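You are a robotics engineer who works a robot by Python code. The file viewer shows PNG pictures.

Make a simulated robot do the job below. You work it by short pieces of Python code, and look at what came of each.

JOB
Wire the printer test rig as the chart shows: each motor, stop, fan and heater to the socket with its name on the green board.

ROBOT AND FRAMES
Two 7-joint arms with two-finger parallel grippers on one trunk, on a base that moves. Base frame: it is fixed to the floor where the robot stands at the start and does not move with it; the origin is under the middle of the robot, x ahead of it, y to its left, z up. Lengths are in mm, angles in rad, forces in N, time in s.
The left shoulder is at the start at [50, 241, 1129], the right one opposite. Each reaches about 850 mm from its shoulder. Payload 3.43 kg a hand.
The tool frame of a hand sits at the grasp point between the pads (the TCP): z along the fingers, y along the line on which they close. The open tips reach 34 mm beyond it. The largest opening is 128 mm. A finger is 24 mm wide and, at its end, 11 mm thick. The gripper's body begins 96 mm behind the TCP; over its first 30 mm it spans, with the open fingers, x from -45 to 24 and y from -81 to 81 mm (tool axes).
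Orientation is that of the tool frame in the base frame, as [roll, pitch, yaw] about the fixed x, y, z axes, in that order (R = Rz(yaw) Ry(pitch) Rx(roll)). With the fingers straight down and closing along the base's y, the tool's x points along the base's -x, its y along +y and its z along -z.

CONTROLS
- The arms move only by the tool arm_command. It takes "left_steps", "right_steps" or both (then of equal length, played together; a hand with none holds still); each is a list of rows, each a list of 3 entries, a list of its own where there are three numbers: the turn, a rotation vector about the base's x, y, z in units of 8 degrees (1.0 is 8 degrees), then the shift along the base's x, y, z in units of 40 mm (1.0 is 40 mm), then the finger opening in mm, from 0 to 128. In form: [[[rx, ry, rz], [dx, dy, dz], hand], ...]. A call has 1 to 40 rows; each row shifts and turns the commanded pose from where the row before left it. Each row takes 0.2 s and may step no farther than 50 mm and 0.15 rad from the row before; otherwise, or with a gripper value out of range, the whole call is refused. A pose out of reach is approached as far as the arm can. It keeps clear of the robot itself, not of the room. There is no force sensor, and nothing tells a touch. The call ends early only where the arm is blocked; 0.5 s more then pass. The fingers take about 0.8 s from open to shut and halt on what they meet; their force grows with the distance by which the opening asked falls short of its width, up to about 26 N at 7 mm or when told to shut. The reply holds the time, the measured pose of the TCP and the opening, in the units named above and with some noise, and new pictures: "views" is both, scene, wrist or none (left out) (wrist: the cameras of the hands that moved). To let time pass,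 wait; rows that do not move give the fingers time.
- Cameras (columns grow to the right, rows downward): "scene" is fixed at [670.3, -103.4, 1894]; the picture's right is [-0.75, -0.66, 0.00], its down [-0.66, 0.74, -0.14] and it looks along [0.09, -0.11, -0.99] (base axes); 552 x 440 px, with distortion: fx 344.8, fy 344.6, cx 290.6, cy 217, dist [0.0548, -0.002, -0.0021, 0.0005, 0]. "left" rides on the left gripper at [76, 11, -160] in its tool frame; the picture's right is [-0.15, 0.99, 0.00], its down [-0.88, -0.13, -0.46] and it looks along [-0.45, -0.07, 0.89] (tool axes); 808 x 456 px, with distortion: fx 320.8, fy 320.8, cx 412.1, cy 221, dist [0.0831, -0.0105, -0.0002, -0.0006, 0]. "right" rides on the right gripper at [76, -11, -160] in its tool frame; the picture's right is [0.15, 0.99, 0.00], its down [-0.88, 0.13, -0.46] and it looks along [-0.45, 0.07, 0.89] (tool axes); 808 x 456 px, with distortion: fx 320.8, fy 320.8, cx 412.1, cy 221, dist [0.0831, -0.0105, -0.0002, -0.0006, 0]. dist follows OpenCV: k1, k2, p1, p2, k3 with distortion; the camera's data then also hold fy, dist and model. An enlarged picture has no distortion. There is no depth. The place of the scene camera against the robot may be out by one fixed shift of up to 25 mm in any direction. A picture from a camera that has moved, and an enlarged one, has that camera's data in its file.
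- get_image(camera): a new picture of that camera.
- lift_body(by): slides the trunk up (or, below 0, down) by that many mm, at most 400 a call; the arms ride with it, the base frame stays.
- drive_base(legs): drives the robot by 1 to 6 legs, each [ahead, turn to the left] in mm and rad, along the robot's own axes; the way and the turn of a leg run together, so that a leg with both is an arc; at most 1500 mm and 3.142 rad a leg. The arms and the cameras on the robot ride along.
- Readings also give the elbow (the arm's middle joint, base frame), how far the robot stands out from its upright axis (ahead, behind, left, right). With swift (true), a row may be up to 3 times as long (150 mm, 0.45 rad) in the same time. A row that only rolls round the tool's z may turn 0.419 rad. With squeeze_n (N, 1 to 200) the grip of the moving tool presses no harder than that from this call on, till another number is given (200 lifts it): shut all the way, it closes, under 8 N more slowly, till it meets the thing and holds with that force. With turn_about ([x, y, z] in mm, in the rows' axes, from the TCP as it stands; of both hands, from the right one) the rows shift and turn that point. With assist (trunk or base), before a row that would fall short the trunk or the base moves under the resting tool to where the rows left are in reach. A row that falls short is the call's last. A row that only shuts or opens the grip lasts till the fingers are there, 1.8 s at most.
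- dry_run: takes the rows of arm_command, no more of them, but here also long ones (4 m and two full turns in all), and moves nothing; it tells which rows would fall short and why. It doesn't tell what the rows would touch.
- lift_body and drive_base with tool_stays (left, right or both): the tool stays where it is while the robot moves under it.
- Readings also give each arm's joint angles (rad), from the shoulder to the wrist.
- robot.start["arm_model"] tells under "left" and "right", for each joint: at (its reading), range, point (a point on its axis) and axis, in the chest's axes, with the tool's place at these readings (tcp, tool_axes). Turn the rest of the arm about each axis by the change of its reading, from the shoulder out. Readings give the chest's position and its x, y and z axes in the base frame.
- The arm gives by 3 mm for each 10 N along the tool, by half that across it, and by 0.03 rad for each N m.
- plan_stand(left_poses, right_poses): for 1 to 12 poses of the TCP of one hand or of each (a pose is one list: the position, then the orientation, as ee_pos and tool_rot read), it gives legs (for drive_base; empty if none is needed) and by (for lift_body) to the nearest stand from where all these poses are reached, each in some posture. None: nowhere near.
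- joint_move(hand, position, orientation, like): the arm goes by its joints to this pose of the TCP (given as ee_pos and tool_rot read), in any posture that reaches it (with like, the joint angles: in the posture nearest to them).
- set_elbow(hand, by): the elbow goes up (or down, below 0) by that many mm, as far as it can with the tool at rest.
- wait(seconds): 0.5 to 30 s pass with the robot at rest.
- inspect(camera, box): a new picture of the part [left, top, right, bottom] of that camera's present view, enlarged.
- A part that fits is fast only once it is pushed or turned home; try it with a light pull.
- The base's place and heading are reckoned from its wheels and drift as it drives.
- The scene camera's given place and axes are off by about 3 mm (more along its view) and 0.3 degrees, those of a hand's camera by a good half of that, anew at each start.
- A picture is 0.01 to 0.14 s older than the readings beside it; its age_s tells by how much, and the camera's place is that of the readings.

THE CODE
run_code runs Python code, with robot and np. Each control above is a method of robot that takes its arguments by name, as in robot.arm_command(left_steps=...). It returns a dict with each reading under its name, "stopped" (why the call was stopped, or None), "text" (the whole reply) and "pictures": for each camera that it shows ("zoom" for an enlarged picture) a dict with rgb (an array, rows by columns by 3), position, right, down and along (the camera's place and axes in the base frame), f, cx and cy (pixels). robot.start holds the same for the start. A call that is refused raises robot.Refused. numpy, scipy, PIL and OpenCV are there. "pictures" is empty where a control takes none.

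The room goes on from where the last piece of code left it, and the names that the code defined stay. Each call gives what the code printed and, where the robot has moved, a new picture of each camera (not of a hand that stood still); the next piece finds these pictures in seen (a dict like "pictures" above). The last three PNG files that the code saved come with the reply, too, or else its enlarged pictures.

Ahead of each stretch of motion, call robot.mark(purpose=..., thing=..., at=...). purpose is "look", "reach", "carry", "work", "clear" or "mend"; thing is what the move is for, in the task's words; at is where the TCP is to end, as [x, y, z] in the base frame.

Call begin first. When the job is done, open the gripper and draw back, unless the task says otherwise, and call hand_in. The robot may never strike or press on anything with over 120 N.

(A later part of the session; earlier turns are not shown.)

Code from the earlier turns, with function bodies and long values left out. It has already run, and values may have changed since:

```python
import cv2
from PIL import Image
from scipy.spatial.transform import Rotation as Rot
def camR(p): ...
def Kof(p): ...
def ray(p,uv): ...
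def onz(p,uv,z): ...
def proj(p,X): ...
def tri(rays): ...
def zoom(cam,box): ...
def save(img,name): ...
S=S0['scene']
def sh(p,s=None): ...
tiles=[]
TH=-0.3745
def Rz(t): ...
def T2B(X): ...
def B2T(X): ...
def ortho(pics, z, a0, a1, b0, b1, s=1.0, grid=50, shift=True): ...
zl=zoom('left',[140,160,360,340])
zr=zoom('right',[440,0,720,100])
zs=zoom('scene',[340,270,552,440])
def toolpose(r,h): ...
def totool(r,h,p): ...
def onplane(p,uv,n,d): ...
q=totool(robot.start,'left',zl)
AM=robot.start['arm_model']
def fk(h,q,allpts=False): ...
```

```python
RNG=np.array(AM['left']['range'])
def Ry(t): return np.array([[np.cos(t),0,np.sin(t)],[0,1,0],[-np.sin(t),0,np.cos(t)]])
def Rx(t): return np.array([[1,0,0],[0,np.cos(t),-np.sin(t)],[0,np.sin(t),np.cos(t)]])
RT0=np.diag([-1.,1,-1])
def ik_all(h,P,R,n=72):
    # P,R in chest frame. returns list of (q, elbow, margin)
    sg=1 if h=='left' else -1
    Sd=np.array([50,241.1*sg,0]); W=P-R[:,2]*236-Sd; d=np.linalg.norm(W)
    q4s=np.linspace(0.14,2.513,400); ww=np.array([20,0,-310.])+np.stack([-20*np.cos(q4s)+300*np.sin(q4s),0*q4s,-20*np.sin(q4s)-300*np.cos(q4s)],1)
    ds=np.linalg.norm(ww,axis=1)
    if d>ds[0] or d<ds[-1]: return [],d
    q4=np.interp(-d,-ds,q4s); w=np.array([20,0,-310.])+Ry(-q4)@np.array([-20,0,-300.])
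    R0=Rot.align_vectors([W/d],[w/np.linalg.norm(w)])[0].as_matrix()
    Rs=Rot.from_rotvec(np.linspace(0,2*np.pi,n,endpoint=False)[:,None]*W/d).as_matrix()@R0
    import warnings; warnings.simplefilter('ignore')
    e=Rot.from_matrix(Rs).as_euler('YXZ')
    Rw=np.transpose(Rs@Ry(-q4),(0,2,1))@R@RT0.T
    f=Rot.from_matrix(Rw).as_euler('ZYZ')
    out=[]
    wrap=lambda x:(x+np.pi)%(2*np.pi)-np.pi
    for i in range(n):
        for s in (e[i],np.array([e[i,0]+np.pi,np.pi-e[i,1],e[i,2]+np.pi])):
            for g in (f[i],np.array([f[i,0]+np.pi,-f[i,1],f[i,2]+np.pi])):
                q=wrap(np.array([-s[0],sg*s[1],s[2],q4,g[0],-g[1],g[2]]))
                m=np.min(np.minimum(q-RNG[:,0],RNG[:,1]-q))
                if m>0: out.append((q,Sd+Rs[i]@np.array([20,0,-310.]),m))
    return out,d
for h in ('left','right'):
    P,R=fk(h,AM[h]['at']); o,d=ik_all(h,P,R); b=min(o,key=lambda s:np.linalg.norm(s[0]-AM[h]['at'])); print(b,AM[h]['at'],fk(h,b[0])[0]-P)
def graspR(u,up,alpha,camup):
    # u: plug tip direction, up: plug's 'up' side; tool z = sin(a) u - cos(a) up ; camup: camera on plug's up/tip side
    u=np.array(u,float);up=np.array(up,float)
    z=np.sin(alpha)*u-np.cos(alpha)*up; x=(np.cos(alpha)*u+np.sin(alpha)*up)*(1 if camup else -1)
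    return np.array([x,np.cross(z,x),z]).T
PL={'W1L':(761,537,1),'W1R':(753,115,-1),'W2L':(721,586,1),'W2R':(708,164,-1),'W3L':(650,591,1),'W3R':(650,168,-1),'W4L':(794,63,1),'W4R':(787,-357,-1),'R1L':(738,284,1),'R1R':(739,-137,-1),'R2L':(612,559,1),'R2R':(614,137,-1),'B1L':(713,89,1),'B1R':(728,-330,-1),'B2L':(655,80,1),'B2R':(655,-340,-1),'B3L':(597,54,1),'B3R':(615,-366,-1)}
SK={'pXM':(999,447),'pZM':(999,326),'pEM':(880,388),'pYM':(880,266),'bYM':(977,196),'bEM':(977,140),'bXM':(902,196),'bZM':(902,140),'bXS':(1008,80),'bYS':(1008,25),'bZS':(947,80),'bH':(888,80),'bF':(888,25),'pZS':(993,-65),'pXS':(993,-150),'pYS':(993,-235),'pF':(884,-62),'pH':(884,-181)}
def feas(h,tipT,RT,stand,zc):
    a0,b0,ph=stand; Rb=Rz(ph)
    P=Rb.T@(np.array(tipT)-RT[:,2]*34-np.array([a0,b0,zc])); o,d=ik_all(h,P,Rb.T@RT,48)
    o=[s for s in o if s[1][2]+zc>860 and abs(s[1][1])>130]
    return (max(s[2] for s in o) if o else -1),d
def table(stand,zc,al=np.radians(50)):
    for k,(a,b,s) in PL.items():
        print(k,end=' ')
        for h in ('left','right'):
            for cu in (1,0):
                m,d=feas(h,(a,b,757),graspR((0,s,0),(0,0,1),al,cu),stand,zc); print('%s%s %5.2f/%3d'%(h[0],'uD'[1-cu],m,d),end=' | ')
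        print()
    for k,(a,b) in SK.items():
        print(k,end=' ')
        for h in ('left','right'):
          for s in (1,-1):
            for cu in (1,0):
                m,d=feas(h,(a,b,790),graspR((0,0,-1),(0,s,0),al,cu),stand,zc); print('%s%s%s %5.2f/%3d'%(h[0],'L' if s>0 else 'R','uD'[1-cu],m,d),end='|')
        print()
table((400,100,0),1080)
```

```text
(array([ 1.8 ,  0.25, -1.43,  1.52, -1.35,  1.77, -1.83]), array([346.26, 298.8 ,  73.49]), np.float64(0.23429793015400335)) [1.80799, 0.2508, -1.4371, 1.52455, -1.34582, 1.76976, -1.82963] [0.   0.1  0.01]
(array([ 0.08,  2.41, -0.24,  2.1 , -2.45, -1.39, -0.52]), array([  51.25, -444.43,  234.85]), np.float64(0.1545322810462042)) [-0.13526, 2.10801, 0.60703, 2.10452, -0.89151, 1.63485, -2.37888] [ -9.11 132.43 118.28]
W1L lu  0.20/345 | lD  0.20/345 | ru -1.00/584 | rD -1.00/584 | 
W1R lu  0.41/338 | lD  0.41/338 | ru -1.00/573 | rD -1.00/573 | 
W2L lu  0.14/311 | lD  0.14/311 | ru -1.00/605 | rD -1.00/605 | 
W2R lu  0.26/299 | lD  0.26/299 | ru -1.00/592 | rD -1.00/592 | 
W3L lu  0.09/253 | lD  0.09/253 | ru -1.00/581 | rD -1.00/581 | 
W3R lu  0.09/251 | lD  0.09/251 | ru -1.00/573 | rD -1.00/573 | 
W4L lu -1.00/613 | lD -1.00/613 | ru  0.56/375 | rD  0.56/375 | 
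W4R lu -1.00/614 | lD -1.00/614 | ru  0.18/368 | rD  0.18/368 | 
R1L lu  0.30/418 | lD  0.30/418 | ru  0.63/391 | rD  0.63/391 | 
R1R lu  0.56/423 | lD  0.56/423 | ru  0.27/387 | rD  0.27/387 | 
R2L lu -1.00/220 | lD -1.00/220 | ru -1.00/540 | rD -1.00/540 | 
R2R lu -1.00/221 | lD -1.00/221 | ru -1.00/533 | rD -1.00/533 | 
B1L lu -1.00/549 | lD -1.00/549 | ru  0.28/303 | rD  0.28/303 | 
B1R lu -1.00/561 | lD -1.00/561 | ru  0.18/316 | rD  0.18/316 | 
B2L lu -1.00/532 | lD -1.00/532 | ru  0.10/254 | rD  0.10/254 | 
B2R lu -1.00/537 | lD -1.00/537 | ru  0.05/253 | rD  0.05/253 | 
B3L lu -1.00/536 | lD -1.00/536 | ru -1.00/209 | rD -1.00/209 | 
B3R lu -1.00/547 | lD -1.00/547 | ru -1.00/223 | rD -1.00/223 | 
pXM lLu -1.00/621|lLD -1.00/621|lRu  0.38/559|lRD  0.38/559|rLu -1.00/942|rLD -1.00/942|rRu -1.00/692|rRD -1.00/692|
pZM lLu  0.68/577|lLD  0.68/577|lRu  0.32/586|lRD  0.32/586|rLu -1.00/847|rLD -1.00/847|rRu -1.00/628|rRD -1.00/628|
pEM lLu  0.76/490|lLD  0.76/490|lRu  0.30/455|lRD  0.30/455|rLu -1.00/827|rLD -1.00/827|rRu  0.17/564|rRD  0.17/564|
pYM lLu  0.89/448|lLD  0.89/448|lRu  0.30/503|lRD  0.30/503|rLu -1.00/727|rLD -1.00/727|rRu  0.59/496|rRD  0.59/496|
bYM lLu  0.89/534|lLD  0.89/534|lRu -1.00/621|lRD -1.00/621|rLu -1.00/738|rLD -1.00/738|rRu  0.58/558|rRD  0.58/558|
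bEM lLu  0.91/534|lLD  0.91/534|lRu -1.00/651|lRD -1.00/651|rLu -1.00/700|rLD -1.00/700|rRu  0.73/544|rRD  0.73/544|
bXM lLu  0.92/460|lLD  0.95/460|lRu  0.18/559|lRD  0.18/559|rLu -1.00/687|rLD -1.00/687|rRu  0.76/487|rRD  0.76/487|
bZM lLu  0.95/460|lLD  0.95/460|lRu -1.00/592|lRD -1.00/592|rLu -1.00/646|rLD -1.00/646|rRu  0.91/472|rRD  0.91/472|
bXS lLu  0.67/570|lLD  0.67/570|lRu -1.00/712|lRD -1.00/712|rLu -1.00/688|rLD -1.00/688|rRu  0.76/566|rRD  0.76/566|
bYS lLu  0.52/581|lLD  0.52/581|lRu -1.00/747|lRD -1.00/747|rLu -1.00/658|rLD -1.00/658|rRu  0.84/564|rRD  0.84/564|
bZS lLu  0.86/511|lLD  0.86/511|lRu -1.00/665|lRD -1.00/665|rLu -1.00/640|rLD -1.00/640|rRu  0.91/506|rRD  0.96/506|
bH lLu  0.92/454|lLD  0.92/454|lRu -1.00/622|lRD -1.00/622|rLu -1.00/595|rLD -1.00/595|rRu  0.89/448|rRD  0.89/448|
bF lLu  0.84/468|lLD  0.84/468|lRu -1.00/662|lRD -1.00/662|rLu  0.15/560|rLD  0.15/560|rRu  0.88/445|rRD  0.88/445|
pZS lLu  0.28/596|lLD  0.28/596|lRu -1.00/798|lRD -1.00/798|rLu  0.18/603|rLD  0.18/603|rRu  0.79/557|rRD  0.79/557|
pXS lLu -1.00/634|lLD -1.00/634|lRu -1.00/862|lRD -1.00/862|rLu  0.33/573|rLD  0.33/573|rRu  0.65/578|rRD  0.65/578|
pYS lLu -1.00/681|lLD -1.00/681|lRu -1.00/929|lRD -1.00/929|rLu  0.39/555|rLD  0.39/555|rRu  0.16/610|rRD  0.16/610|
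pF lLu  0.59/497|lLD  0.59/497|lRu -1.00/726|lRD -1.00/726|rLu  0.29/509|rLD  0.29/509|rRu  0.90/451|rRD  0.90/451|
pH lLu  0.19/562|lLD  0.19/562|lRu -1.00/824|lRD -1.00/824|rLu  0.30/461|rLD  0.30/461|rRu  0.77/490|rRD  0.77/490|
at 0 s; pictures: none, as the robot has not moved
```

```python
_ik=ik_all
def ik_all(h,P,R,n=72):
    o,d=_ik(h,P,R,n)
    if h=='right': o=[(q*np.array([1,1,-1,1,-1,1,-1]),e,m) for q,e,m in o]
    return o,d
P,R=fk('right',AM['right']['at']); o,d=ik_all('right',P,R); b=min(o,key=lambda s:np.linalg.norm(s[0]-AM['right']['at'])); print(b,fk('right',b[0])[0]-P)
def table2(stand,zc,al):
    print('---',stand,zc,np.degrees(al))
    for k,(a,b,s) in PL.items():
        print(k,end=' ')
        for h in ('left','right'):
            m,d=feas(h,(a,b,757),graspR((0,s,0),(0,0,1),al,1),stand,zc); print('%s %5.2f/%3d'%(h[0],m,d),end=' | ')
        k2=list(SK)[list(PL).index(k)]; a,b=SK[k2]; print('   ',k2,end=' ')
        for h in ('left','right'):
          for s in (1,-1):
                m,d=feas(h,(a,b,790),graspR((0,0,-1),(0,s,0),al,1),stand,zc); print('%s%s %5.2f/%3d'%(h[0],'L' if s>0 else 'R',m,d),end='|')
        print()
table2((400,100,0),1180,np.radians(55))
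table2((400,100,0),1225,np.radians(55))
table2((400,100,0),1150,np.radians(45))
def pose6(P,R): return [float(x) for x in list(P)+list(Rot.from_matrix(R).as_euler('xyz'))]
for a in (1000,1100,1200):
    RT=graspR((0,0,-1),(0,1,0),np.radians(50),1)
    print(a,robot.plan_stand(left_poses=[pose6(T2B(np.array([a,80,790])-34*RT[:,2]),Rz(TH)@RT)])['text'])
```

```text
(array([-0.1 ,  2.14,  0.56,  2.1 , -0.87,  1.61, -2.4 ]), array([  84.5 , -497.34,  172.19]), np.float64(0.3980904330565833)) [ 0.04 -0.05  0.04]
--- (400, 100, 0) 1180 55.0
W1L l  0.29/411 | r -1.00/614 |     pXM lL -1.00/630|lR  0.50/576|rL -1.00/939|rR -1.00/719|
W1R l  0.69/404 | r -1.00/625 |     pZM lL  0.61/591|lR  0.37/598|rL -1.00/846|rR -1.00/653|
W2L l  0.35/381 | r -1.00/633 |     pEM lL  0.88/504|lR  0.40/474|rL -1.00/825|rR -1.00/594|
W2R l  0.56/374 | r -1.00/644 |     pYM lL  0.99/468|lR  0.41/516|rL -1.00/727|rR  0.49/526|
W3L l  0.39/335 | r -1.00/610 |     bYM lL  0.91/553|lR -1.00/629|rL -1.00/740|rR  0.45/582|
W3R l  0.41/337 | r -1.00/626 |     bEM lL  0.81/555|lR -1.00/657|rL -1.00/704|rR  0.62/567|
W4L l -1.00/662 | r  0.83/436 |     bXM lL  0.99/482|lR  0.25/568|rL -1.00/689|rR  0.66/515|
W4R l -1.00/642 | r  0.32/430 |     bZM lL  1.01/484|lR -1.00/599|rL -1.00/650|rR  0.81/498|
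R1L l  0.22/481 | r  0.73/443 |     bXS lL  0.53/592|lR -1.00/716|rL -1.00/693|rR  0.63/586|
R1R l  0.57/470 | r  0.22/454 |     bYS lL  0.34/604|lR -1.00/749|rL -1.00/665|rR  0.71/583|
R2L l  0.32/313 | r -1.00/572 |     bZS lL  0.76/535|lR -1.00/669|rL -1.00/645|rR  0.86/529|
R2R l  0.32/314 | r -1.00/589 |     bH lL  0.89/481|lR -1.00/627|rL -1.00/601|rR  1.00/474|
B1L l -1.00/604 | r  0.56/375 |     bF lL  0.75/496|lR -1.00/664|rL  0.21/568|rR  0.99/469|
B1R l -1.00/592 | r  0.28/387 |     pZS lL -1.00/621|lR -1.00/798|rL -1.00/613|rR  0.80/574|
B2L l -1.00/588 | r  0.41/337 |     pXS lL -1.00/660|lR -1.00/860|rL  0.45/587|rR  0.60/591|
B2R l -1.00/570 | r  0.31/338 |     pYS lL -1.00/707|lR -1.00/926|rL  0.50/571|rR -1.00/620|
B3L l -1.00/593 | r  0.29/306 |     pF lL  0.50/527|lR -1.00/726|rL  0.41/521|rR  0.98/471|
B3R l -1.00/579 | r  0.32/314 |     pH lL -1.00/593|lR -1.00/821|rL  0.40/479|rR  0.89/504|
--- (400, 100, 0) 1225 55.0
W1L l  0.36/442 | r -1.00/635 |     pXM lL -1.00/644|lR  0.58/591|rL -1.00/948|rR -1.00/731|
W1R l  0.83/435 | r -1.00/646 |     pZM lL  0.37/605|lR -1.00/613|rL -1.00/856|rR -1.00/666|
W2L l  0.43/414 | r -1.00/653 |     pEM lL  0.93/520|lR  0.46/492|rL -1.00/835|rR -1.00/608|
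W2R l  0.70/408 | r -1.00/664 |     pYM lL  1.04/486|lR  0.41/532|rL -1.00/739|rR  0.45/542|
W3L l  0.43/372 | r -1.00/631 |     bYM lL  0.85/568|lR -1.00/642|rL -1.00/751|rR  0.37/597|
W3R l  0.56/374 | r -1.00/647 |     bEM lL  0.75/570|lR -1.00/670|rL -1.00/716|rR  0.55/582|
W4L l -1.00/682 | r  0.97/465 |     bXM lL  1.04/500|lR  0.22/583|rL -1.00/701|rR  0.62/532|
W4R l -1.00/662 | r  0.39/460 |     bZM lL  0.97/502|lR -1.00/613|rL -1.00/663|rR  0.77/515|
R1L l  0.19/508 | r  0.69/471 |     bXS lL  0.34/606|lR -1.00/728|rL -1.00/706|rR  0.46/601|
R1R l  0.53/497 | r  0.22/481 |     bYS lL -1.00/618|lR -1.00/760|rL -1.00/678|rR  0.52/597|
R2L l  0.40/352 | r -1.00/594 |     bZS lL  0.71/551|lR -1.00/682|rL -1.00/658|rR  0.81/545|
R2R l  0.48/353 | r -1.00/611 |     bH lL  0.86/498|lR -1.00/640|rL -1.00/615|rR  0.95/491|
B1L l -1.00/625 | r  0.71/409 |     bF lL  0.71/513|lR -1.00/677|rL  0.18/583|rR  1.06/487|
B1R l -1.00/614 | r  0.36/419 |     pZS lL -1.00/635|lR -1.00/809|rL -1.00/627|rR  0.64/588|
B2L l -1.00/610 | r  0.56/374 |     pXS lL -1.00/673|lR -1.00/870|rL  0.40/601|rR  0.36/606|
B2R l -1.00/592 | r  0.38/374 |     pYS lL -1.00/719|lR -1.00/935|rL  0.55/586|rR -1.00/634|
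B3L l -1.00/614 | r  0.45/346 |     pF lL  0.46/543|lR -1.00/738|rL  0.41/537|rR  1.04/489|
B3R l -1.00/601 | r  0.40/353 |     pH lL -1.00/607|lR -1.00/832|rL  0.45/497|rR  0.93/521|
--- (400, 100, 0) 1150 45.0
W1L l  0.29/370 | r -1.00/612 |     pXM lL -1.00/646|lR  0.41/580|rL -1.00/967|rR -1.00/698|
W1R l  0.52/365 | r -1.00/576 |     pZM lL  0.47/600|lR  0.18/610|rL -1.00/873|rR -1.00/637|
W2L l  0.28/342 | r -1.00/633 |     pEM lL  0.82/519|lR  0.30/483|rL -1.00/855|rR  0.19/572|
W2R l  0.37/328 | r -1.00/594 |     pYM lL  1.00/476|lR  0.27/533|rL -1.00/755|rR  0.60/510|
W3L l  0.23/290 | r -1.00/611 |     bYM lL  0.96/555|lR -1.00/647|rL -1.00/764|rR  0.56/572|
W3R l  0.21/284 | r -1.00/575 |     bEM lL  0.88/553|lR -1.00/678|rL -1.00/727|rR  0.71/560|
W4L l -1.00/615 | r  0.66/399 |     bXM lL  1.04/484|lR  0.10/588|rL -1.00/715|rR  0.76/504|
W4R l -1.00/641 | r  0.35/393 |     bZM lL  1.00/482|lR -1.00/621|rL -1.00/675|rR  0.91/490|
R1L l  0.31/430 | r  0.67/422 |     bXS lL  0.62/587|lR -1.00/737|rL -1.00/713|rR  0.70/583|
R1R l  0.50/454 | r  0.30/402 |     bYS lL  0.47/596|lR -1.00/772|rL -1.00/683|rR  0.70/583|
R2L l  0.12/260 | r -1.00/571 |     bZS lL  0.85/529|lR -1.00/692|rL -1.00/667|rR  0.93/525|
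R2R l  0.12/260 | r -1.00/536 |     bH lL  0.99/474|lR -1.00/651|rL -1.00/624|rR  1.00/470|
B1L l -1.00/553 | r  0.40/333 |     bF lL  0.84/485|lR -1.00/691|rL -1.00/589|rR  1.00/470|
B1R l -1.00/590 | r  0.25/343 |     pZS lL  0.21/608|lR -1.00/824|rL -1.00/628|rR  0.74/580|
B2L l -1.00/535 | r  0.23/289 |     pXS lL -1.00/643|lR -1.00/888|rL  0.33/597|rR  0.43/602|
B2R l -1.00/568 | r  0.22/287 |     pYS lL -1.00/686|lR -1.00/954|rL  0.42/576|rR -1.00/636|
B3L l -1.00/539 | r  0.08/249 |     pF lL  0.61/511|lR -1.00/754|rL  0.27/538|rR  1.00/479|
B3R l -1.00/578 | r  0.13/263 |     pH lL  0.20/571|lR -1.00/851|rL  0.31/489|rR  0.82/519|
1000 legs: [[375.0, 0.0], [0.0, -1.047]]
by: 0.0
1100 legs: [[0.0, 0.321], [474.3, 0.0], [0.0, -1.892]]
by: -200.0
1200 legs: None
by: None
at 0 s; pictures: scene
```

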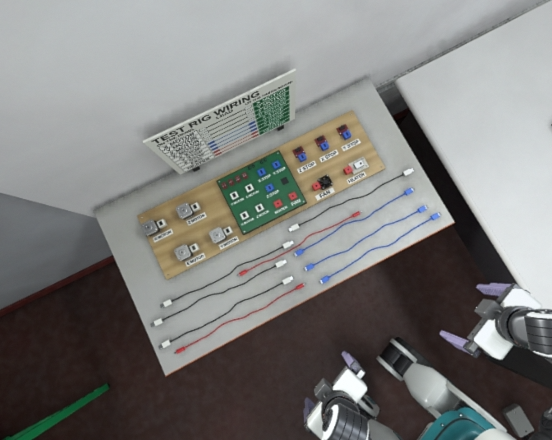

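```python
def leanR(th,cs):
    # th: lean angle, >0 wrist to the left (+b); cs: camera side (+1 left, -1 right). T frame
    z=np.array([0,-np.sin(th),-np.cos(th)]); x=cs*np.array([0,np.cos(th),-np.sin(th)])
    return np.array([x,np.cross(z,x),z]).T
def opts(h,tipT,RT,stand,zc):
    a0,b0,ph=stand; Rb=Rz(ph)
    P=Rb.T@(np.array(tipT)-RT[:,2]*34-np.array([a0,b0,zc])); o,d=ik_all(h,P,Rb.T@RT,72)
    return [s for s in o if s[1][2]+zc>860 and abs(s[1][1])>130],d
D=np.radians
st=(410,105,0);zc=1180
L=[('left','W1R',50),('left','W3R',50),('left','R2R',50),('left','W1L',-45),('left','W3L',-45),('left','pXM',-40),('left','pZM',-40),('left','pEM',-40),('left','bEM',45),('left','bXM',45),('left','bF',45),
('right','W4L',-50),('right','pYM',-40),('right','bYM',-40),('right','B1L',-50),('right','B3L',-50),('right','B1R',45),('right','B3R',45),('right','pZS',40),('right','pXS',40),('right','pYS',40),('right','bXS',-45),('right','bZS',-45)]
for h,k,th in L:
    p=(PL[k][0],PL[k][1],757) if k in PL else (SK[k][0],SK[k][1],790)
    print(h[0],k,th,end=': ')
    for cs in (1,-1):
        o,d=opts(h,p,leanR(D(th),cs),st,zc)
        for br in (1,-1):
            oo=[s for s in o if s[0][5]*br>0]
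            if oo:
                b=max(oo,key=lambda s:s[2]); print('cs%+d br%+d m%.2f ez%4d ey%4d q5 %5.2f q7 %5.2f'%(cs,br,b[2],b[1][2],b[1][1],b[0][4],b[0][6]),end=' | ')
            else: print('cs%+d br%+d --'%(cs,br),end=' | ')
    print(int(d))
for a in (1050,1100,1130,1160,1190,1220):
    RT=Ry(np.pi/2)@Rz(0); RT=Ry(np.pi)
    r=robot.plan_stand(left_poses=[pose6(T2B([a-80,346,900]),Rz(TH)@RT)],right_poses=[pose6(T2B([a-80,-136,900]),Rz(TH)@RT)])
    if r.get('legs') is not None:
        x=np.array([1.6,2.1]);hd=0
        for l,t in r['legs']: x=x+l*np.array([np.cos(hd+t/2),np.sin(hd+t/2)]); hd+=t
        print(a,r['legs'],r['by'],B2T([x[0],x[1],0]),hd-TH)
    else: print(a,None)
```

```text
l W1R 50: cs+1 br+1 m0.61 ez-290 ey 347 q5 -2.01 q7  2.04 | cs+1 br-1 m0.61 ez-290 ey 347 q5  1.13 q7 -1.10 | cs-1 br+1 m0.61 ez-290 ey 347 q5 -2.01 q7 -1.10 | cs-1 br-1 m0.61 ez-290 ey 347 q5  1.13 q7  2.04 | 385
l W3R 50: cs+1 br+1 m0.32 ez-289 ey 274 q5 -2.15 q7  1.74 | cs+1 br-1 m0.32 ez-289 ey 274 q5  1.00 q7 -1.40 | cs-1 br+1 m0.32 ez-289 ey 274 q5 -2.15 q7 -1.40 | cs-1 br-1 m0.32 ez-289 ey 274 q5  1.00 q7  1.74 | 314
l R2R 50: cs+1 br+1 m0.24 ez-274 ey 240 q5 -2.27 q7  1.69 | cs+1 br-1 m0.24 ez-274 ey 240 q5  0.87 q7 -1.45 | cs-1 br+1 m0.24 ez-274 ey 240 q5 -2.27 q7 -1.45 | cs-1 br-1 m0.24 ez-274 ey 240 q5  0.87 q7  1.69 | 293
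l W1L -45: cs+1 br+1 m0.26 ez-307 ey 199 q5  2.22 q7  1.24 | cs+1 br-1 m0.32 ez -40 ey 457 q5  0.94 q7 -0.22 | cs-1 br+1 m0.32 ez -40 ey 457 q5 -2.20 q7 -0.22 | cs-1 br-1 m0.26 ez-307 ey 199 q5 -0.93 q7  1.24 | 380
l W3L -45: cs+1 br+1 m0.28 ez-292 ey 260 q5  2.47 q7  1.30 | cs+1 br-1 m0.28 ez-292 ey 260 q5 -0.67 q7 -1.84 | cs-1 br+1 m0.28 ez-292 ey 260 q5  2.47 q7 -1.84 | cs-1 br-1 m0.28 ez-292 ey 260 q5 -0.67 q7  1.30 | 304
l pXM -40: cs+1 br+1 m0.47 ez -52 ey 297 q5 -1.89 q7  2.29 | cs+1 br-1 m0.47 ez -52 ey 297 q5  1.25 q7 -0.85 | cs-1 br+1 m0.47 ez -52 ey 297 q5 -1.89 q7 -0.85 | cs-1 br-1 m0.47 ez -52 ey 297 q5  1.25 q7  2.29 | 573
l pZM -40: cs+1 br+1 m0.31 ez -90 ey 194 q5 -2.15 q7  2.24 | cs+1 br-1 m0.31 ez -90 ey 194 q5  0.99 q7 -0.90 | cs-1 br+1 m0.31 ez -90 ey 194 q5 -2.15 q7 -0.90 | cs-1 br-1 m0.31 ez -90 ey 194 q5  0.99 q7  2.24 | 601
l pEM -40: cs+1 br+1 m0.25 ez -49 ey 344 q5 -1.96 q7  2.75 | cs+1 br-1 m0.36 ez -20 ey 330 q5  1.32 q7 -0.36 | cs-1 br+1 m0.36 ez -20 ey 330 q5 -1.82 q7 -0.36 | cs-1 br-1 m0.25 ez -49 ey 344 q5  1.19 q7  2.75 | 476
l bEM 45: cs+1 br+1 m0.87 ez-104 ey 362 q5 -0.96 q7  1.75 | cs+1 br-1 m0.86 ez-124 ey 360 q5  2.01 q7 -1.34 | cs-1 br+1 m0.87 ez-104 ey 362 q5 -0.96 q7 -1.39 | cs-1 br-1 m0.86 ez-124 ey 360 q5  2.01 q7  1.80 | 554
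l bXM 45: cs+1 br+1 m1.08 ez-107 ey 446 q5 -1.10 q7  1.86 | cs+1 br-1 m0.98 ez-136 ey 441 q5  1.88 q7 -1.23 | cs-1 br+1 m1.08 ez-107 ey 446 q5 -1.10 q7 -1.28 | cs-1 br-1 m0.98 ez-136 ey 441 q5  1.88 q7  1.91 | 486
l bF 45: cs+1 br+1 m0.78 ez -89 ey 347 q5 -1.15 q7  2.21 | cs+1 br-1 m0.83 ez-118 ey 350 q5  1.81 q7 -0.87 | cs-1 br+1 m0.83 ez-118 ey 350 q5 -1.33 q7 -0.87 | cs-1 br-1 m0.78 ez -89 ey 347 q5  1.99 q7  2.21 | 489
r W4L -50: cs+1 br+1 m0.74 ez-110 ey-467 q5 -1.12 q7 -1.23 | cs+1 br-1 m0.74 ez-110 ey-467 q5  2.02 q7  1.91 | cs-1 br+1 m0.74 ez-110 ey-467 q5 -1.12 q7  1.91 | cs-1 br-1 m0.74 ez-110 ey-467 q5  2.02 q7 -1.23 | 416
r pYM -40: cs+1 br+1 m0.57 ez-129 ey-273 q5 -1.59 q7 -0.61 | cs+1 br-1 m0.53 ez -62 ey-261 q5  1.96 q7  2.46 | cs-1 br+1 m0.53 ez -62 ey-261 q5 -1.19 q7  2.46 | cs-1 br-1 m0.57 ez-129 ey-273 q5  1.55 q7 -0.61 | 512
r bYM -40: cs+1 br+1 m0.54 ez-106 ey-265 q5 -1.19 q7 -1.11 | cs+1 br-1 m0.54 ez-106 ey-265 q5  1.95 q7  2.03 | cs-1 br+1 m0.54 ez-106 ey-265 q5 -1.19 q7  2.03 | cs-1 br-1 m0.54 ez-106 ey-265 q5  1.95 q7 -1.11 | 570
r B1L -50: cs+1 br+1 m0.48 ez -92 ey-470 q5 -1.56 q7 -0.77 | cs+1 br-1 m0.48 ez -92 ey-470 q5  1.58 q7  2.38 | cs-1 br+1 m0.48 ez -92 ey-470 q5 -1.56 q7  2.38 | cs-1 br-1 m0.48 ez -92 ey-470 q5  1.58 q7 -0.77 | 355
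r B3L -50: cs+1 br+1 m0.21 ez-264 ey-245 q5 -2.22 q7 -1.51 | cs+1 br-1 m0.21 ez-264 ey-245 q5  0.92 q7  1.63 | cs-1 br+1 m0.21 ez-264 ey-245 q5 -2.22 q7  1.63 | cs-1 br-1 m0.21 ez-264 ey-245 q5  0.92 q7 -1.51 | 285
r B1R 45: cs+1 br+1 m0.28 ez -41 ey-468 q5 -2.24 q7 -0.15 | cs+1 br-1 m0.27 ez-309 ey-220 q5 -0.86 q7  1.28 | cs-1 br+1 m0.27 ez-309 ey-220 q5  2.28 q7  1.28 | cs-1 br-1 m0.28 ez -41 ey-468 q5  0.91 q7 -0.15 | 354
r B3R 45: cs+1 br+1 m0.20 ez-276 ey-251 q5  2.45 q7 -1.79 | cs+1 br-1 m0.20 ez-276 ey-251 q5 -0.69 q7  1.36 | cs-1 br+1 m0.20 ez-276 ey-251 q5  2.45 q7  1.36 | cs-1 br-1 m0.20 ez-276 ey-251 q5 -0.69 q7 -1.79 | 281
r pZS 40: cs+1 br+1 -- | cs+1 br-1 -- | cs-1 br+1 -- | cs-1 br-1 -- | 614
r pXS 40: cs+1 br+1 m0.42 ez -55 ey-230 q5 -1.77 q7 -0.79 | cs+1 br-1 m0.42 ez -55 ey-230 q5  1.37 q7  2.35 | cs-1 br+1 m0.42 ez -55 ey-230 q5 -1.77 q7  2.35 | cs-1 br-1 m0.42 ez -55 ey-230 q5  1.37 q7 -0.79 | 585
r pYS 40: cs+1 br+1 m0.46 ez -49 ey-302 q5 -1.89 q7 -0.82 | cs+1 br-1 m0.46 ez -49 ey-302 q5  1.25 q7  2.32 | cs-1 br+1 m0.46 ez -49 ey-302 q5 -1.89 q7  2.32 | cs-1 br-1 m0.46 ez -49 ey-302 q5  1.25 q7 -0.82 | 568
r bXS -45: cs+1 br+1 m0.70 ez -82 ey-316 q5 -0.61 q7 -1.57 | cs+1 br-1 m0.70 ez-111 ey-318 q5  2.15 q7  1.67 | cs-1 br+1 m0.70 ez -82 ey-316 q5 -0.61 q7  1.57 | cs-1 br-1 m0.70 ez-111 ey-318 q5  2.15 q7 -1.47 | 583
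r bZS -45: cs+1 br+1 m0.94 ez-106 ey-383 q5 -1.04 q7 -1.27 | cs+1 br-1 m0.93 ez-131 ey-380 q5  1.92 q7  1.92 | cs-1 br+1 m0.94 ez-106 ey-383 q5 -1.04 q7  1.87 | cs-1 br-1 m0.93 ez-131 ey-380 q5  1.92 q7 -1.22 | 526
1050 [[450.0, 0.0], [0.0, -0.262]] 0.0 [419.53 167.15   0.  ] 0.11249999999999999
1100 None
1130 None
1160 None
1190 None
1220 None
at 0 s; pictures: scene
```

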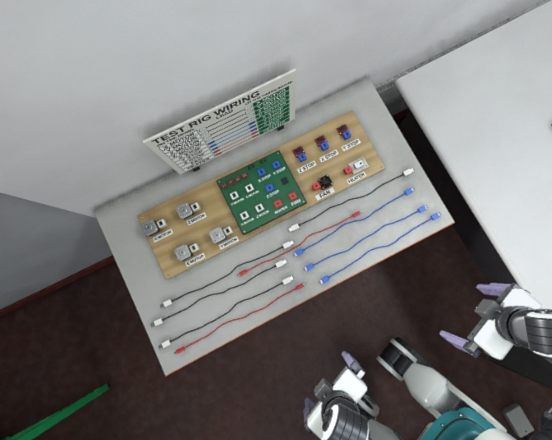

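```python
robot.mark(purpose='reach',thing='the leads on the table, from a stand square to the rig',at=[float(x) for x in T2B([854,124,1080])])
r=robot.lift_body(by=50); print(r['text'])
r=robot.drive_base(legs=[[128,0],[300,-0.3735]]); print(r['text'])
last=r
```

```text
t: 1.2
left_ee_pos: [439.7, 20.4, 1078.7]
left_tool_rot: [3.14, 0.0, -3.141]
left_gripper_width: 128.1
left_joint angles: [1.806, 0.251, -1.438, 1.525, -1.347, 1.77, -1.829]
left_elbow: [345.8, 298.4, 1253.5]
right_ee_pos: [316.4, -307.0, 1138.7]
right_tool_rot: [-3.14, 0.001, 3.14]
right_gripper_width: 128.1
right_joint angles: [-0.138, 2.105, 0.607, 2.107, -0.894, 1.635, -2.377]
right_elbow: [87.0, -503.2, 1343.1]
trunk travel left (down, up): [-350.0, 51.0]
robot x, y, heading: [1.6, 2.1, -0.001]
stands out: [485.0, 280.0, 359.0, 576.0]
chest position: [0.5, -1.0, 1179.1]
chest axes: [[1.0, 0.0, -0.0002], [0.0, 1.0, 0.0001], [0.0002, -0.0001, 1.0]]
t: 4.4
left_ee_pos: [836.8, -192.6, 1080.8]
left_tool_rot: [-3.141, -0.002, 2.776]
left_gripper_width: 128.1
left_joint angles: [1.808, 0.25, -1.436, 1.524, -1.346, 1.77, -1.829]
left_elbow: [849.5, 101.4, 1253.3]
right_ee_pos: [603.4, -453.7, 1139.6]
right_tool_rot: [3.14, 0.0, 2.774]
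right_gripper_width: 128.1
right_joint angles: [-0.136, 2.107, 0.609, 2.105, -0.892, 1.635, -2.377]
right_elbow: [325.2, -554.4, 1341.9]
trunk travel left (down, up): [-350.0, 51.0]
robot x, y, heading: [415.7, -54.7, -0.368]
stands out: [485.0, 280.0, 359.0, 576.0]
chest position: [419.5, -54.5, 1178.8]
chest axes: [[0.9333, -0.3591, -0.0003], [0.3591, 0.9333, 0.0001], [0.0003, -0.0002, 1.0]]
at 4 s; pictures: scene, right, left
```

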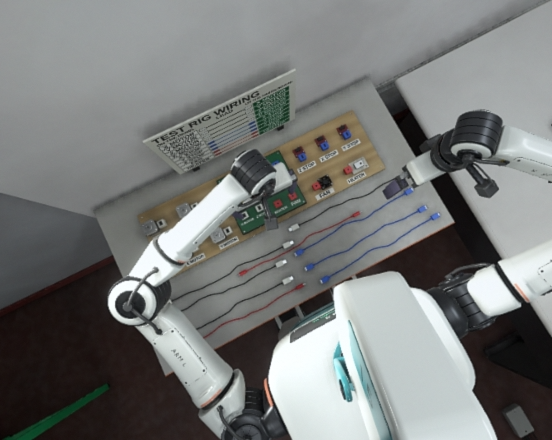

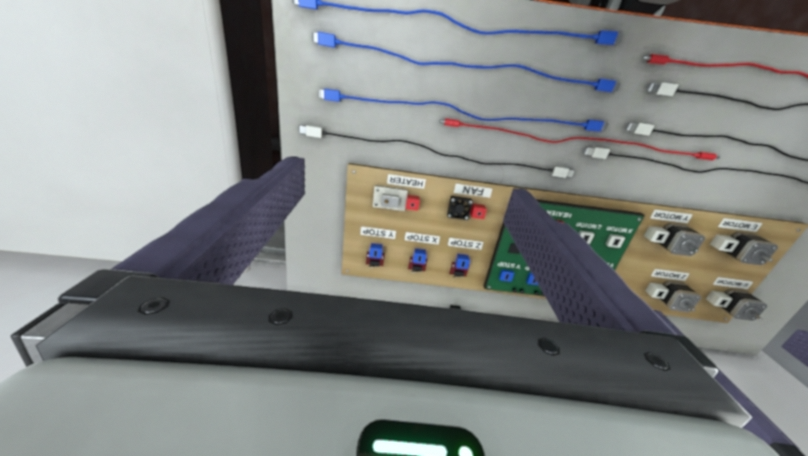

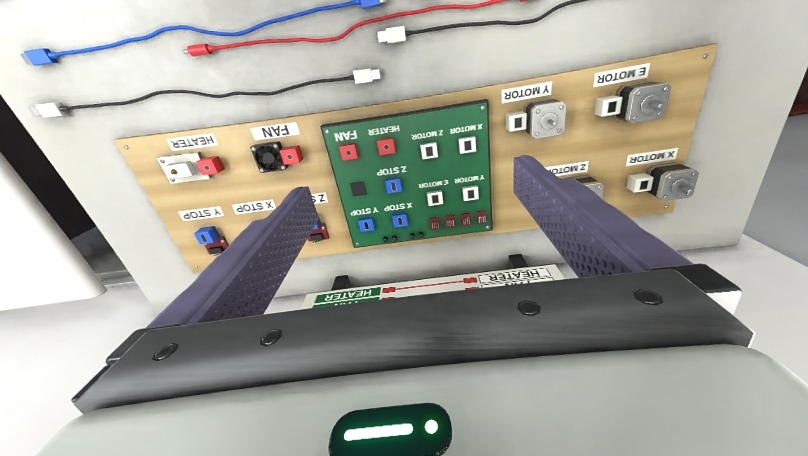

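```python
r=robot.get_image(camera='left'); print(r.keys(), r['text'])
ps=[robot.get_image(camera='left')['pictures']['left'] for i in range(8)]
for p in ps: print(p['position'],np.round(p['along'],4).tolist(),p['age_s'])
za=robot.inspect(camera='left',box=[320,95,500,250]); print(za.keys(), za['text']); za=za['pictures']['zoom']; print({k:v for k,v in za.items() if k!='rgb'},za['rgb'].shape)
zb=zoom('left',[495,75,630,151])
zc_=zoom('left',[330,45,465,121])
```

```text
dict_keys(['stopped', 'text', 'taken', 'pictures']) taken
[ 770.  -154.4 1240.6] [0.3965, -0.225, -0.89] 0.082
[ 770.  -154.4 1240.6] [0.3965, -0.225, -0.89] 0.082
[ 770.  -154.4 1240.6] [0.3965, -0.225, -0.89] 0.082
[ 770.  -154.4 1240.6] [0.3965, -0.225, -0.89] 0.082
[ 770.  -154.4 1240.6] [0.3965, -0.225, -0.89] 0.082
[ 770.  -154.4 1240.6] [0.3965, -0.225, -0.89] 0.082
[ 770.  -154.4 1240.6] [0.3965, -0.225, -0.89] 0.082
[ 770.  -154.4 1240.6] [0.3965, -0.225, -0.89] 0.082
dict_keys(['stopped', 'text', '2.97 times; it has an f, cx and cy of its own', 'pictures']) 2.97 times; it has an f, cx and cy of its own
{'position': array([ 770. , -154.4, 1240.6]), 'right': array([ 0.49,  0.87, -0.  ]), 'down': array([ 0.78, -0.44,  0.46]), 'along': array([ 0.4 , -0.23, -0.89]), 'f': 952.0, 'cx': 409.8, 'cy': 369.2, 'age_s': 0.082} (455, 808, 3)
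at 4 s; pictures: 065_zoom.png, 066_zoom.png, 067_zoom.png
```

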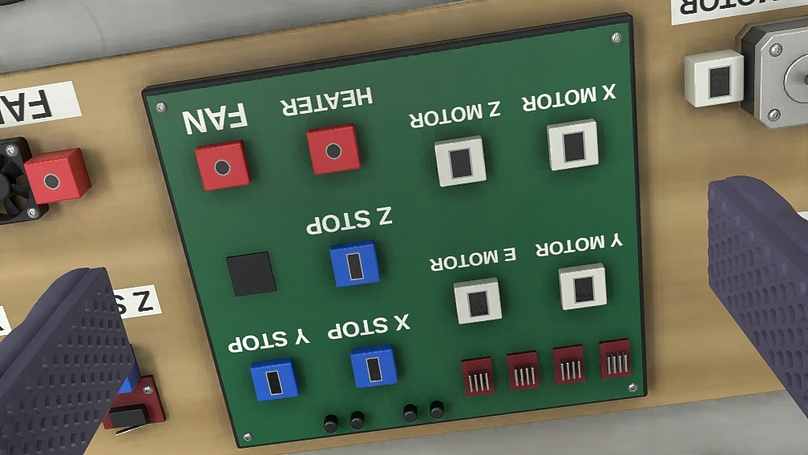

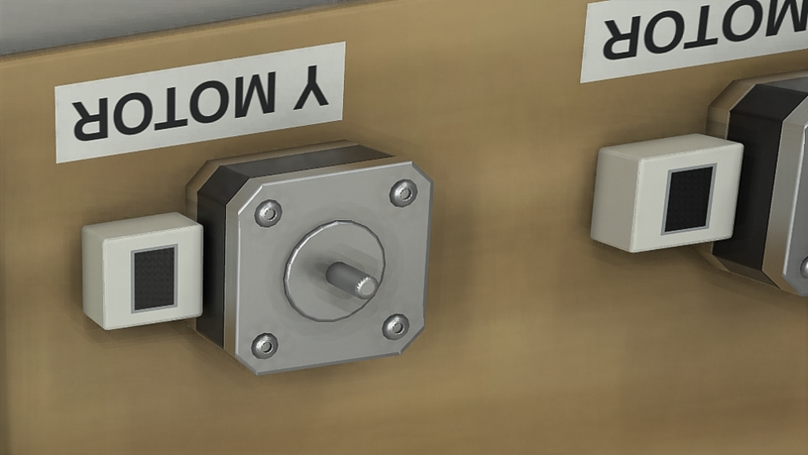

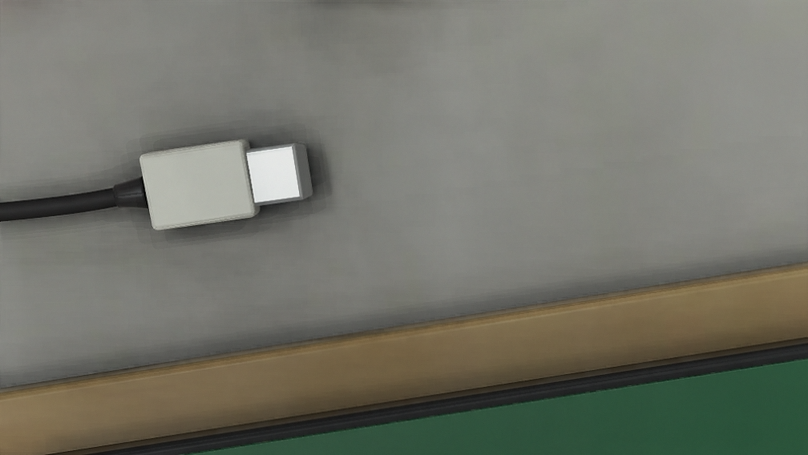

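```python
from scipy.optimize import least_squares
from scipy import ndimage as ndi
def pj(p,X):
    X=np.array(X,float).reshape(-1,3)
    c=(X-np.array(p['position']))@np.linalg.inv(camR(p)).T
    x=c[:,0]/c[:,2]; y=c[:,1]/c[:,2]
    if p.get('dist') is not None:
        k1,k2,p1,p2,k3=p['dist']; r2=x*x+y*y; f=1+k1*r2+k2*r2*r2
        x,y=x*f+2*p1*x*y+p2*(r2+2*x*x), y*f+p1*(r2+2*y*y)+2*p2*x*y
    return np.stack([x*p['f']+p['cx'],y*p.get('fy',p['f'])+p['cy']],1)
def patch(p,c,e1,e2,w,h,s):
    # plane patch centred c; image right = e1, down = e2
    xs=(np.arange(int(w*s))-(int(w*s)-1)/2)/s; ys=(np.arange(int(h*s))-(int(h*s)-1)/2)/s
    Xs,Ys=np.meshgrid(xs,ys); P=np.array(c)+Xs[...,None]*np.array(e1)+Ys[...,None]*np.array(e2)
    uv=pj(p,P.reshape(-1,3)).reshape(Xs.shape+(2,)).astype(np.float32)
    return cv2.remap(p['rgb'],uv[...,0],uv[...,1],cv2.INTER_CUBIC),P
def zoomat(cam,full,X,k=6):
    u,v=pj(full,X)[0]; H,W=full['rgb'].shape[:2]; w=W/k; h=H/k
    l=min(max(u-w/2,0),W-w); t=min(max(v-h/2,0),H-h)
    return zoom(cam,[l,t,l+w,t+h])
def findsock(p,c,kind,R=11):
    e1=T2B([0,-1,0]); e2=T2B([-1,0,0]); c=np.array(c,float)
    for it in range(2):
        im,P=patch(p,c,e1,e2,2*R+8,2*R+8,8)
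        g=im.max(2).astype(float); g=ndi.gaussian_filter(g,1.5); n=g.shape[0]
        yy,xx=np.mgrid[:n,:n]; rr=np.hypot(yy-(n-1)/2,xx-(n-1)/2)/8
        lo=np.percentile(g[rr<R*0.6],5); hi=np.percentile(g[rr<R],75)
        thr=lo+0.35*(hi-lo)
        lab,k=ndi.label(g<thr); best=None
        for i in range(1,k+1):
            m=lab==i; A=m.sum()/64
            if 10<A<200:
                d=rr[m].mean()
                if best is None or d<best[0]: best=(d,m)
        if best is None: return None,im
        m=ndi.binary_fill_holes(best[1]); c=P[m].mean(0)
    ys,xs=np.nonzero(m); size=(np.sqrt(12)*ys.std()/8,np.sqrt(12)*xs.std()/8)
    im=im.copy(); cv2.drawMarker(im,(int(xs.mean()),int(ys.mean())),(255,255,0),0,12,1)
    return (c,pj(p,c)[0],size),im
fullL=robot.get_image(camera='left')['pictures']['left']; fullR=robot.get_image(camera='right')['pictures']['right']
obs=[]; rows=[]
for cam,full in (('scene',None),('left',fullL),('right',fullR)):
    row=[]
    for k,(a,b) in SK.items():
        X=T2B([a,b,778])
        if cam=='scene':
            p=max((sh(t) for t in tiles),key=lambda t:-np.abs((pj(t,X)[0]-[276,221])/[276,221]).max())
        else:
            X=X+T2B([-2,0,0]); p=zoomat(cam,full,X)
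        f,im=findsock(p,X,k); row.append(cv2.resize(im,(88,88),interpolation=cv2.INTER_AREA))
        if f is not None: obs.append((cam,k,p,f[1],f[2],B2T(f[0])))
    rows.append(np.hstack(row))
save(np.vstack(rows),'a.png')
for k in SK: print(k,[(o[0][0],np.round(o[5][:2],1).tolist(),np.round(o[4],1).tolist()) for o in obs if o[1]==k])
```

```text
pXM [('s', [1000.0, 447.2], [13.0, 9.0]), ('l', [995.9, 452.3], [13.0, 9.0]), ('r', [999.5, 455.6], [12.6, 8.6])]
pZM [('s', [1000.5, 326.6], [13.0, 9.1]), ('l', [988.7, 330.2], [28.2, 26.4]), ('r', [1000.6, 334.6], [12.7, 8.7])]
pEM [('s', [879.9, 386.6], [13.1, 9.1]), ('l', [875.9, 391.3], [13.1, 9.0]), ('r', [878.9, 394.0], [12.7, 8.7])]
pYM [('s', [880.5, 265.9], [13.0, 9.1]), ('l', [876.9, 270.6], [13.1, 9.1]), ('r', [880.0, 272.8], [12.8, 8.7])]
bYM [('s', [976.5, 196.2], [13.0, 9.0]), ('l', [973.9, 201.2], [13.2, 9.1])]
bEM [('s', [976.8, 140.9], [13.0, 9.0]), ('l', [974.4, 145.6], [13.2, 9.1]), ('r', [976.8, 132.7], [13.9, 5.7])]
bXM [('s', [901.2, 195.8], [13.1, 9.0]), ('l', [898.1, 200.6], [13.2, 9.2]), ('r', [901.8, 204.0], [12.9, 8.9])]
bZM [('s', [901.5, 140.6], [13.0, 9.0]), ('l', [898.5, 144.9], [13.2, 9.2]), ('r', [901.2, 148.6], [11.3, 8.8])]
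bXS [('s', [1007.0, 80.8], [12.9, 5.3]), ('l', [1005.2, 85.1], [13.3, 5.7])]
bYS [('s', [1007.3, 25.6], [12.9, 5.3]), ('l', [1005.7, 29.4], [13.2, 5.7]), ('r', [1009.7, 32.6], [12.9, 5.3])]
bZS [('s', [946.9, 80.5], [12.9, 5.3]), ('l', [944.5, 84.6], [13.4, 5.7]), ('r', [949.4, 77.6], [10.7, 4.9])]
bH [('s', [886.7, 80.2], [5.4, 5.4]), ('l', [883.8, 84.1], [5.7, 5.6]), ('r', [894.1, 82.0], [23.5, 28.2])]
bF [('s', [887.1, 24.7], [5.4, 5.4]), ('l', [884.3, 28.4], [5.8, 5.6]), ('r', [889.9, 25.1], [9.3, 2.8])]
pZS [('s', [991.9, -64.4], [12.8, 5.3]), ('r', [994.1, -59.3], [12.8, 5.3])]
pXS [('s', [992.3, -149.4], [12.8, 5.3]), ('r', [994.7, -145.2], [12.9, 5.3])]
pYS [('s', [992.7, -234.4], [12.8, 5.3]), ('l', [991.8, -233.1], [13.2, 5.7]), ('r', [995.6, -231.0], [12.9, 5.4])]
pF [('s', [882.0, -60.3], [5.4, 5.4]), ('l', [879.5, -57.0], [5.7, 5.6]), ('r', [883.0, -55.2], [5.5, 5.4])]
pH [('s', [882.5, -180.6], [5.4, 5.4]), ('l', [880.4, -178.3], [5.7, 5.6]), ('r', [884.1, -176.4], [5.5, 5.4])]
at 4 s; pictures: a.png
```

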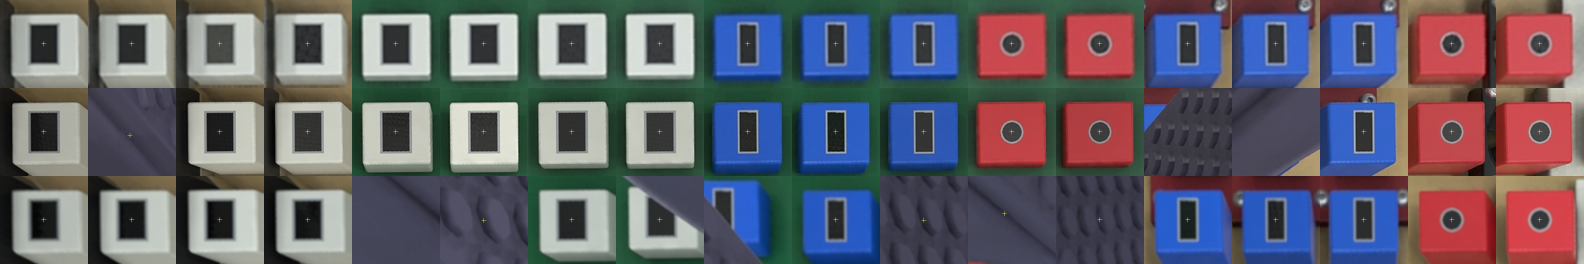

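```python
bad={('left','pZM'),('right','bEM'),('right','bZM'),('right','bZS'),('right','bH'),('right','bF')}
obs=[o for o in obs if (o[0],o[1]) not in bad]
ims=[];FZ={}
for h,full in (('left',fullL),('right',fullR)):
    P,R=toolpose(last,h)
    for sy in (-1,1):
        z=zoomat(h,full,P+R@np.array([0,64*sy,34])); q=totool(last,h,z); FZ[h,sy]=q
        im,_=patch(q,[0,64*sy,34],[0,sy*1.,0],[-1,0,0],20,36,12)
        im=im.copy()
        cv2.line(im,(120,0),(120,432),(255,255,0),1)
        for x in (-12,12): cv2.line(im,(100,216+x*12),(140,216+x*12),(255,255,0),1)
        ims.append(im)
save(np.hstack(ims),'a.png')
```

```text
at 4 s; pictures: a.png
```

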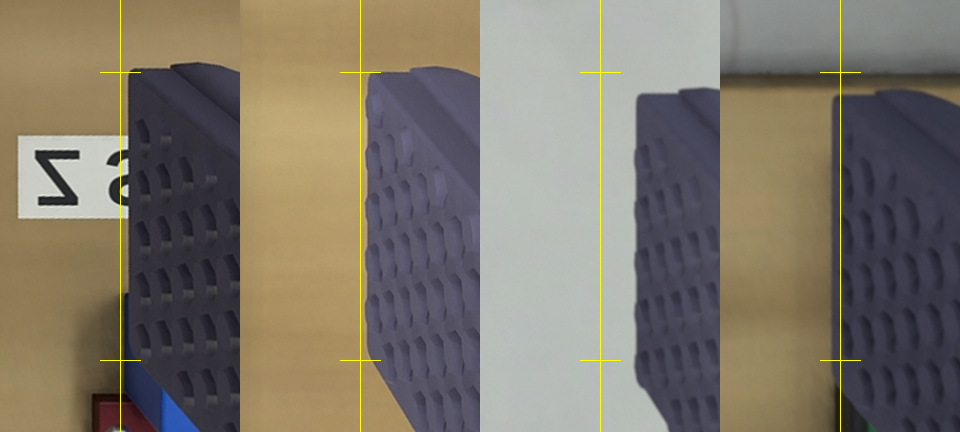

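```python
fobs=[]
for (h,sy),cs in {('left',-1):[(129,69),(129,347)],('left',1):[(128,72),(128,353)],('right',-1):[(157,94),(157,382)],('right',1):[(113,96),(113,381)]}.items():
    for sx,(u,v) in zip((1,-1),cs):
        X=np.array([-(v-215.5)/12,sy*(64+(u-119.5)/12),34]); fobs.append((h,FZ[h,sy],pj(FZ[h,sy],X)[0],sx,sy))
def rv(v): return Rot.from_rotvec(v).as_matrix()
def camfix(q,d):
    # q camera in some frame; d = 6 corrections (shift, rotvec) in that frame
    o=dict(q); o['position']=np.array(q['position'])+d[:3]; R=rv(d[3:])
    for k in ('right','down','along'): o[k]=R@np.array(q[k])
    return o
def fromtool(q,P,R):
    o=dict(q); o['position']=P+R@q['position']
    for k in ('right','down','along'): o[k]=R@q[k]
    return o
# stations: name -> (hand,P,R); observations: (station or 'scene', key, cam in tool frame / base frame, uv)
STN={'L0':('left',)+toolpose(last,'left'),'R0':('right',)+toolpose(last,'right')}
OBS=[]
for cam,k,p,uv,_,_ in obs:
    if cam=='scene': OBS.append(('scene',k,{kk:v for kk,v in p.items() if kk!='rgb'},uv))
    else: OBS.append((cam[0].upper()+'0',k,{kk:v for kk,v in totool(last,cam,p).items() if kk!='rgb'},uv))
KEYS=list(SK); GRP={k:(k[0]+('M' if k[-1]=='M' else 'S' if k[-1]=='S' else 'R')) for k in KEYS}; GN=sorted(set(GRP.values()))
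def bundle(verbose=True,extra=None):
    global CAL,SOCK,STC
    sn=list(STN)
    def unpack(x):
        i=0;d={}
        for n,m in (('scene',6),('left',6),('right',6),('fg',3),('xy',36),('z',len(GN)),('st',6*len(sn))): d[n]=x[i:i+m]; i+=m
        return d
    sc=np.array([1,1,1,1e-3,1e-3,1e-3])
    def pts(d): return {k:T2B([SK[k][0]+d['xy'][2*i],SK[k][1]+d['xy'][2*i+1],778+d['z'][GN.index(GRP[k])]]) for i,k in enumerate(KEYS)}
    def res(x):
        d=unpack(x); X=pts(d); r=[]
        stp={}
        for i,n in enumerate(sn):
            h,P,R=STN[n]; e=d['st'][6*i:6*i+6]*sc; stp[n]=(h,P+e[:3],rv(e[3:])@R)
        Rc={h:rv(d[h][3:]*1e-3) for h in ('left','right','scene')}
        def fx(q,h):
            o=dict(q); o['position']=np.array(q['position'])+d[h][:3]
            for k in ('right','down','along'): o[k]=Rc[h]@np.array(q[k])
            return o
        for s,k,q,uv in OBS:
            if s=='scene': r+=list((pj(fx(q,'scene'),X[k])[0]-uv)/0.3)
            else:
                h,P,R=stp[s]; r+=list((pj(fx(q,h),R.T@(X[k]-P))[0]-uv)/(0.6*q['f']/1900))
        for h,q,uv,sx,sy in fobs:
            r+=list((pj(fx(q,h),[sx*(11.75+d['fg'][0]),sy*(65+d['fg'][1]),34+d['fg'][2]])[0]-uv)/2.5)
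        r+=list(d['scene']/[10,10,10,5,5,5])
        for h in ('left','right'): r+=list(d[h]/[1.5,1.5,1.5,3,3,3])
        r+=list(d['fg']/[0.5,0.6,0.5]); r+=list((d['st'].reshape(-1,6)/[.5,.5,.5,1,1,1]).ravel())
        return np.array(r)
    n=6*3+3+36+len(GN)+6*len(sn)
    s=least_squares(res,np.zeros(n)); d=unpack(s.x); sd=unpack(np.sqrt(np.diag(np.linalg.inv(s.jac.T@s.jac))))
    CAL={h:d[h]*sc for h in ('scene','left','right')}; SOCK=pts(d); STC={n:d['st'][6*i:6*i+6]*sc for i,n in enumerate(sn)}
    if verbose:
        print('rms',np.sqrt(np.mean(s.fun**2)),'max',np.abs(s.fun).max())
        for k in ('scene','left','right','fg','z'): print(k,d[k],'+-',sd[k])
        print(GN); print(d['st'].reshape(-1,6))
    return s
s=bundle()
for k in KEYS: print(k,B2T(SOCK[k]))
```

```text
rms 0.3206029994767992 max 1.1008993503235076
scene [-4.05 11.01  0.18 -4.93 -2.02  3.74] +- [3.38 2.81 2.12 2.65 3.2  1.34]
left [-0.41 -0.56 -0.79 -2.39  1.35 -1.87] +- [0.55 0.37 0.92 1.46 2.05 1.32]
right [ 1.11  1.63  0.93 -0.9   1.72 -0.56] +- [0.5  0.36 0.91 1.42 1.7  1.28]
fg [ 0.02 -0.05 -0.02] +- [0.11 0.31 0.48]
z [5.56 5.29 5.43 3.57 3.88 3.65] +- [1.46 2.09 1.43 1.56 1.41 1.45]
['bM', 'bR', 'bS', 'pM', 'pR', 'pS']
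[[-0.02 -0.    0.05  0.53  0.05 -0.15]
 [ 0.03 -0.02 -0.05 -0.03  0.06 -0.04]]
pXM [994.09 451.91 781.57]
pZM [995.23 331.81 781.57]
pEM [874.69 391.01 781.57]
pYM [875.79 270.79 781.57]
bYM [971.38 201.54 783.56]
bEM [971.9  146.5  783.56]
bXM [896.4  200.9  783.56]
bZM [896.9  145.8  783.56]
bXS [1002.44   86.72  783.43]
bYS [1002.92   31.67  783.43]
bZS [942.44  86.17 783.43]
bH [882.5   85.58 783.29]
bF [883.06  30.4  783.29]
pZS [988.57 -58.51 781.65]
pXS [ 989.32 -143.54  781.65]
pYS [ 990.16 -228.56  781.65]
pF [878.65 -54.62 781.88]
pH [ 879.71 -174.69  781.88]
at 4 s; pictures: none, as the robot has not moved
```

```python
TH=-0.3656
for k in KEYS: SK[k]=tuple(B2T(SOCK[k])[:2])
print({k:np.round(v,1).tolist() for k,v in SK.items()})
def hcam(r,h,p):
    P,R=toolpose(r,h); return fromtool(camfix(totool(r,h,p),CAL[h]),P,R)
def scam(p): return camfix(sh(p),CAL['scene'])
ctiles=[scam(t) for t in tiles]
def besttile(X): return max(ctiles,key=lambda t:-np.abs((pj(t,X)[0]-[276,221])/[276,221]).max())
def tpatch(p,aT,w,h,s):
    im,P=patch(p,T2B(aT),T2B([0,-1,0]),T2B([-1,0,0]),w,h,s); im=im.copy(); H,W=im.shape[:2]
    for b in np.arange(np.ceil((aT[1]-w/2)/10)*10,aT[1]+w/2,10):
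        x=int(round((aT[1]-b)*s+(W-1)/2)); cv2.line(im,(x,0),(x,8),(255,255,0),1); cv2.putText(im,str(int(b)),(x-10,20),0,0.35,(255,255,0),1)
    for a in np.arange(np.ceil((aT[0]-h/2)/10)*10,aT[0]+h/2,10):
        y=int(round((aT[0]-a)*s+(H-1)/2)); cv2.line(im,(0,y),(8,y),(255,255,0),1); cv2.putText(im,str(int(a)),(10,y+4),0,0.35,(255,255,0),1)
    return im
rows=[];PZ={}
for k,c in (('W4L',[790,63,763]),('B1L',[709,89,758]),('R1R',[734,-138,756])):
    X=T2B(c); ps=[besttile(X),hcam(last,'left',zoomat('left',fullL,X)),hcam(last,'right',zoomat('right',fullR,X))]; PZ[k]=ps
    rows.append(np.hstack([tpatch(p,c,60,36,8) for p in ps]))
save(np.vstack(rows),'a.png')
for h in ('left','right'): print(h,B2T(hcam(last,h,fullL if h=='left' else fullR)['position']))
```

```text
{'pXM': [998.1, 443.0], 'pZM': [998.1, 322.9], 'pEM': [878.1, 383.2], 'pYM': [878.2, 263.0], 'bYM': [973.1, 192.9], 'bEM': [973.2, 137.8], 'bXM': [898.1, 192.9], 'bZM': [898.2, 137.8], 'bXS': [1003.2, 77.8], 'bYS': [1003.2, 22.7], 'bZS': [943.2, 77.8], 'bH': [883.2, 77.7], 'bF': [883.3, 22.5], 'pZS': [988.0, -67.3], 'pXS': [988.0, -152.3], 'pYS': [988.1, -237.4], 'pF': [878.1, -62.4], 'pH': [878.1, -182.5]}
left [ 774.72  130.53 1241.39]
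right [ 649.59 -217.09 1297.07]
at 4 s; pictures: a.png
```

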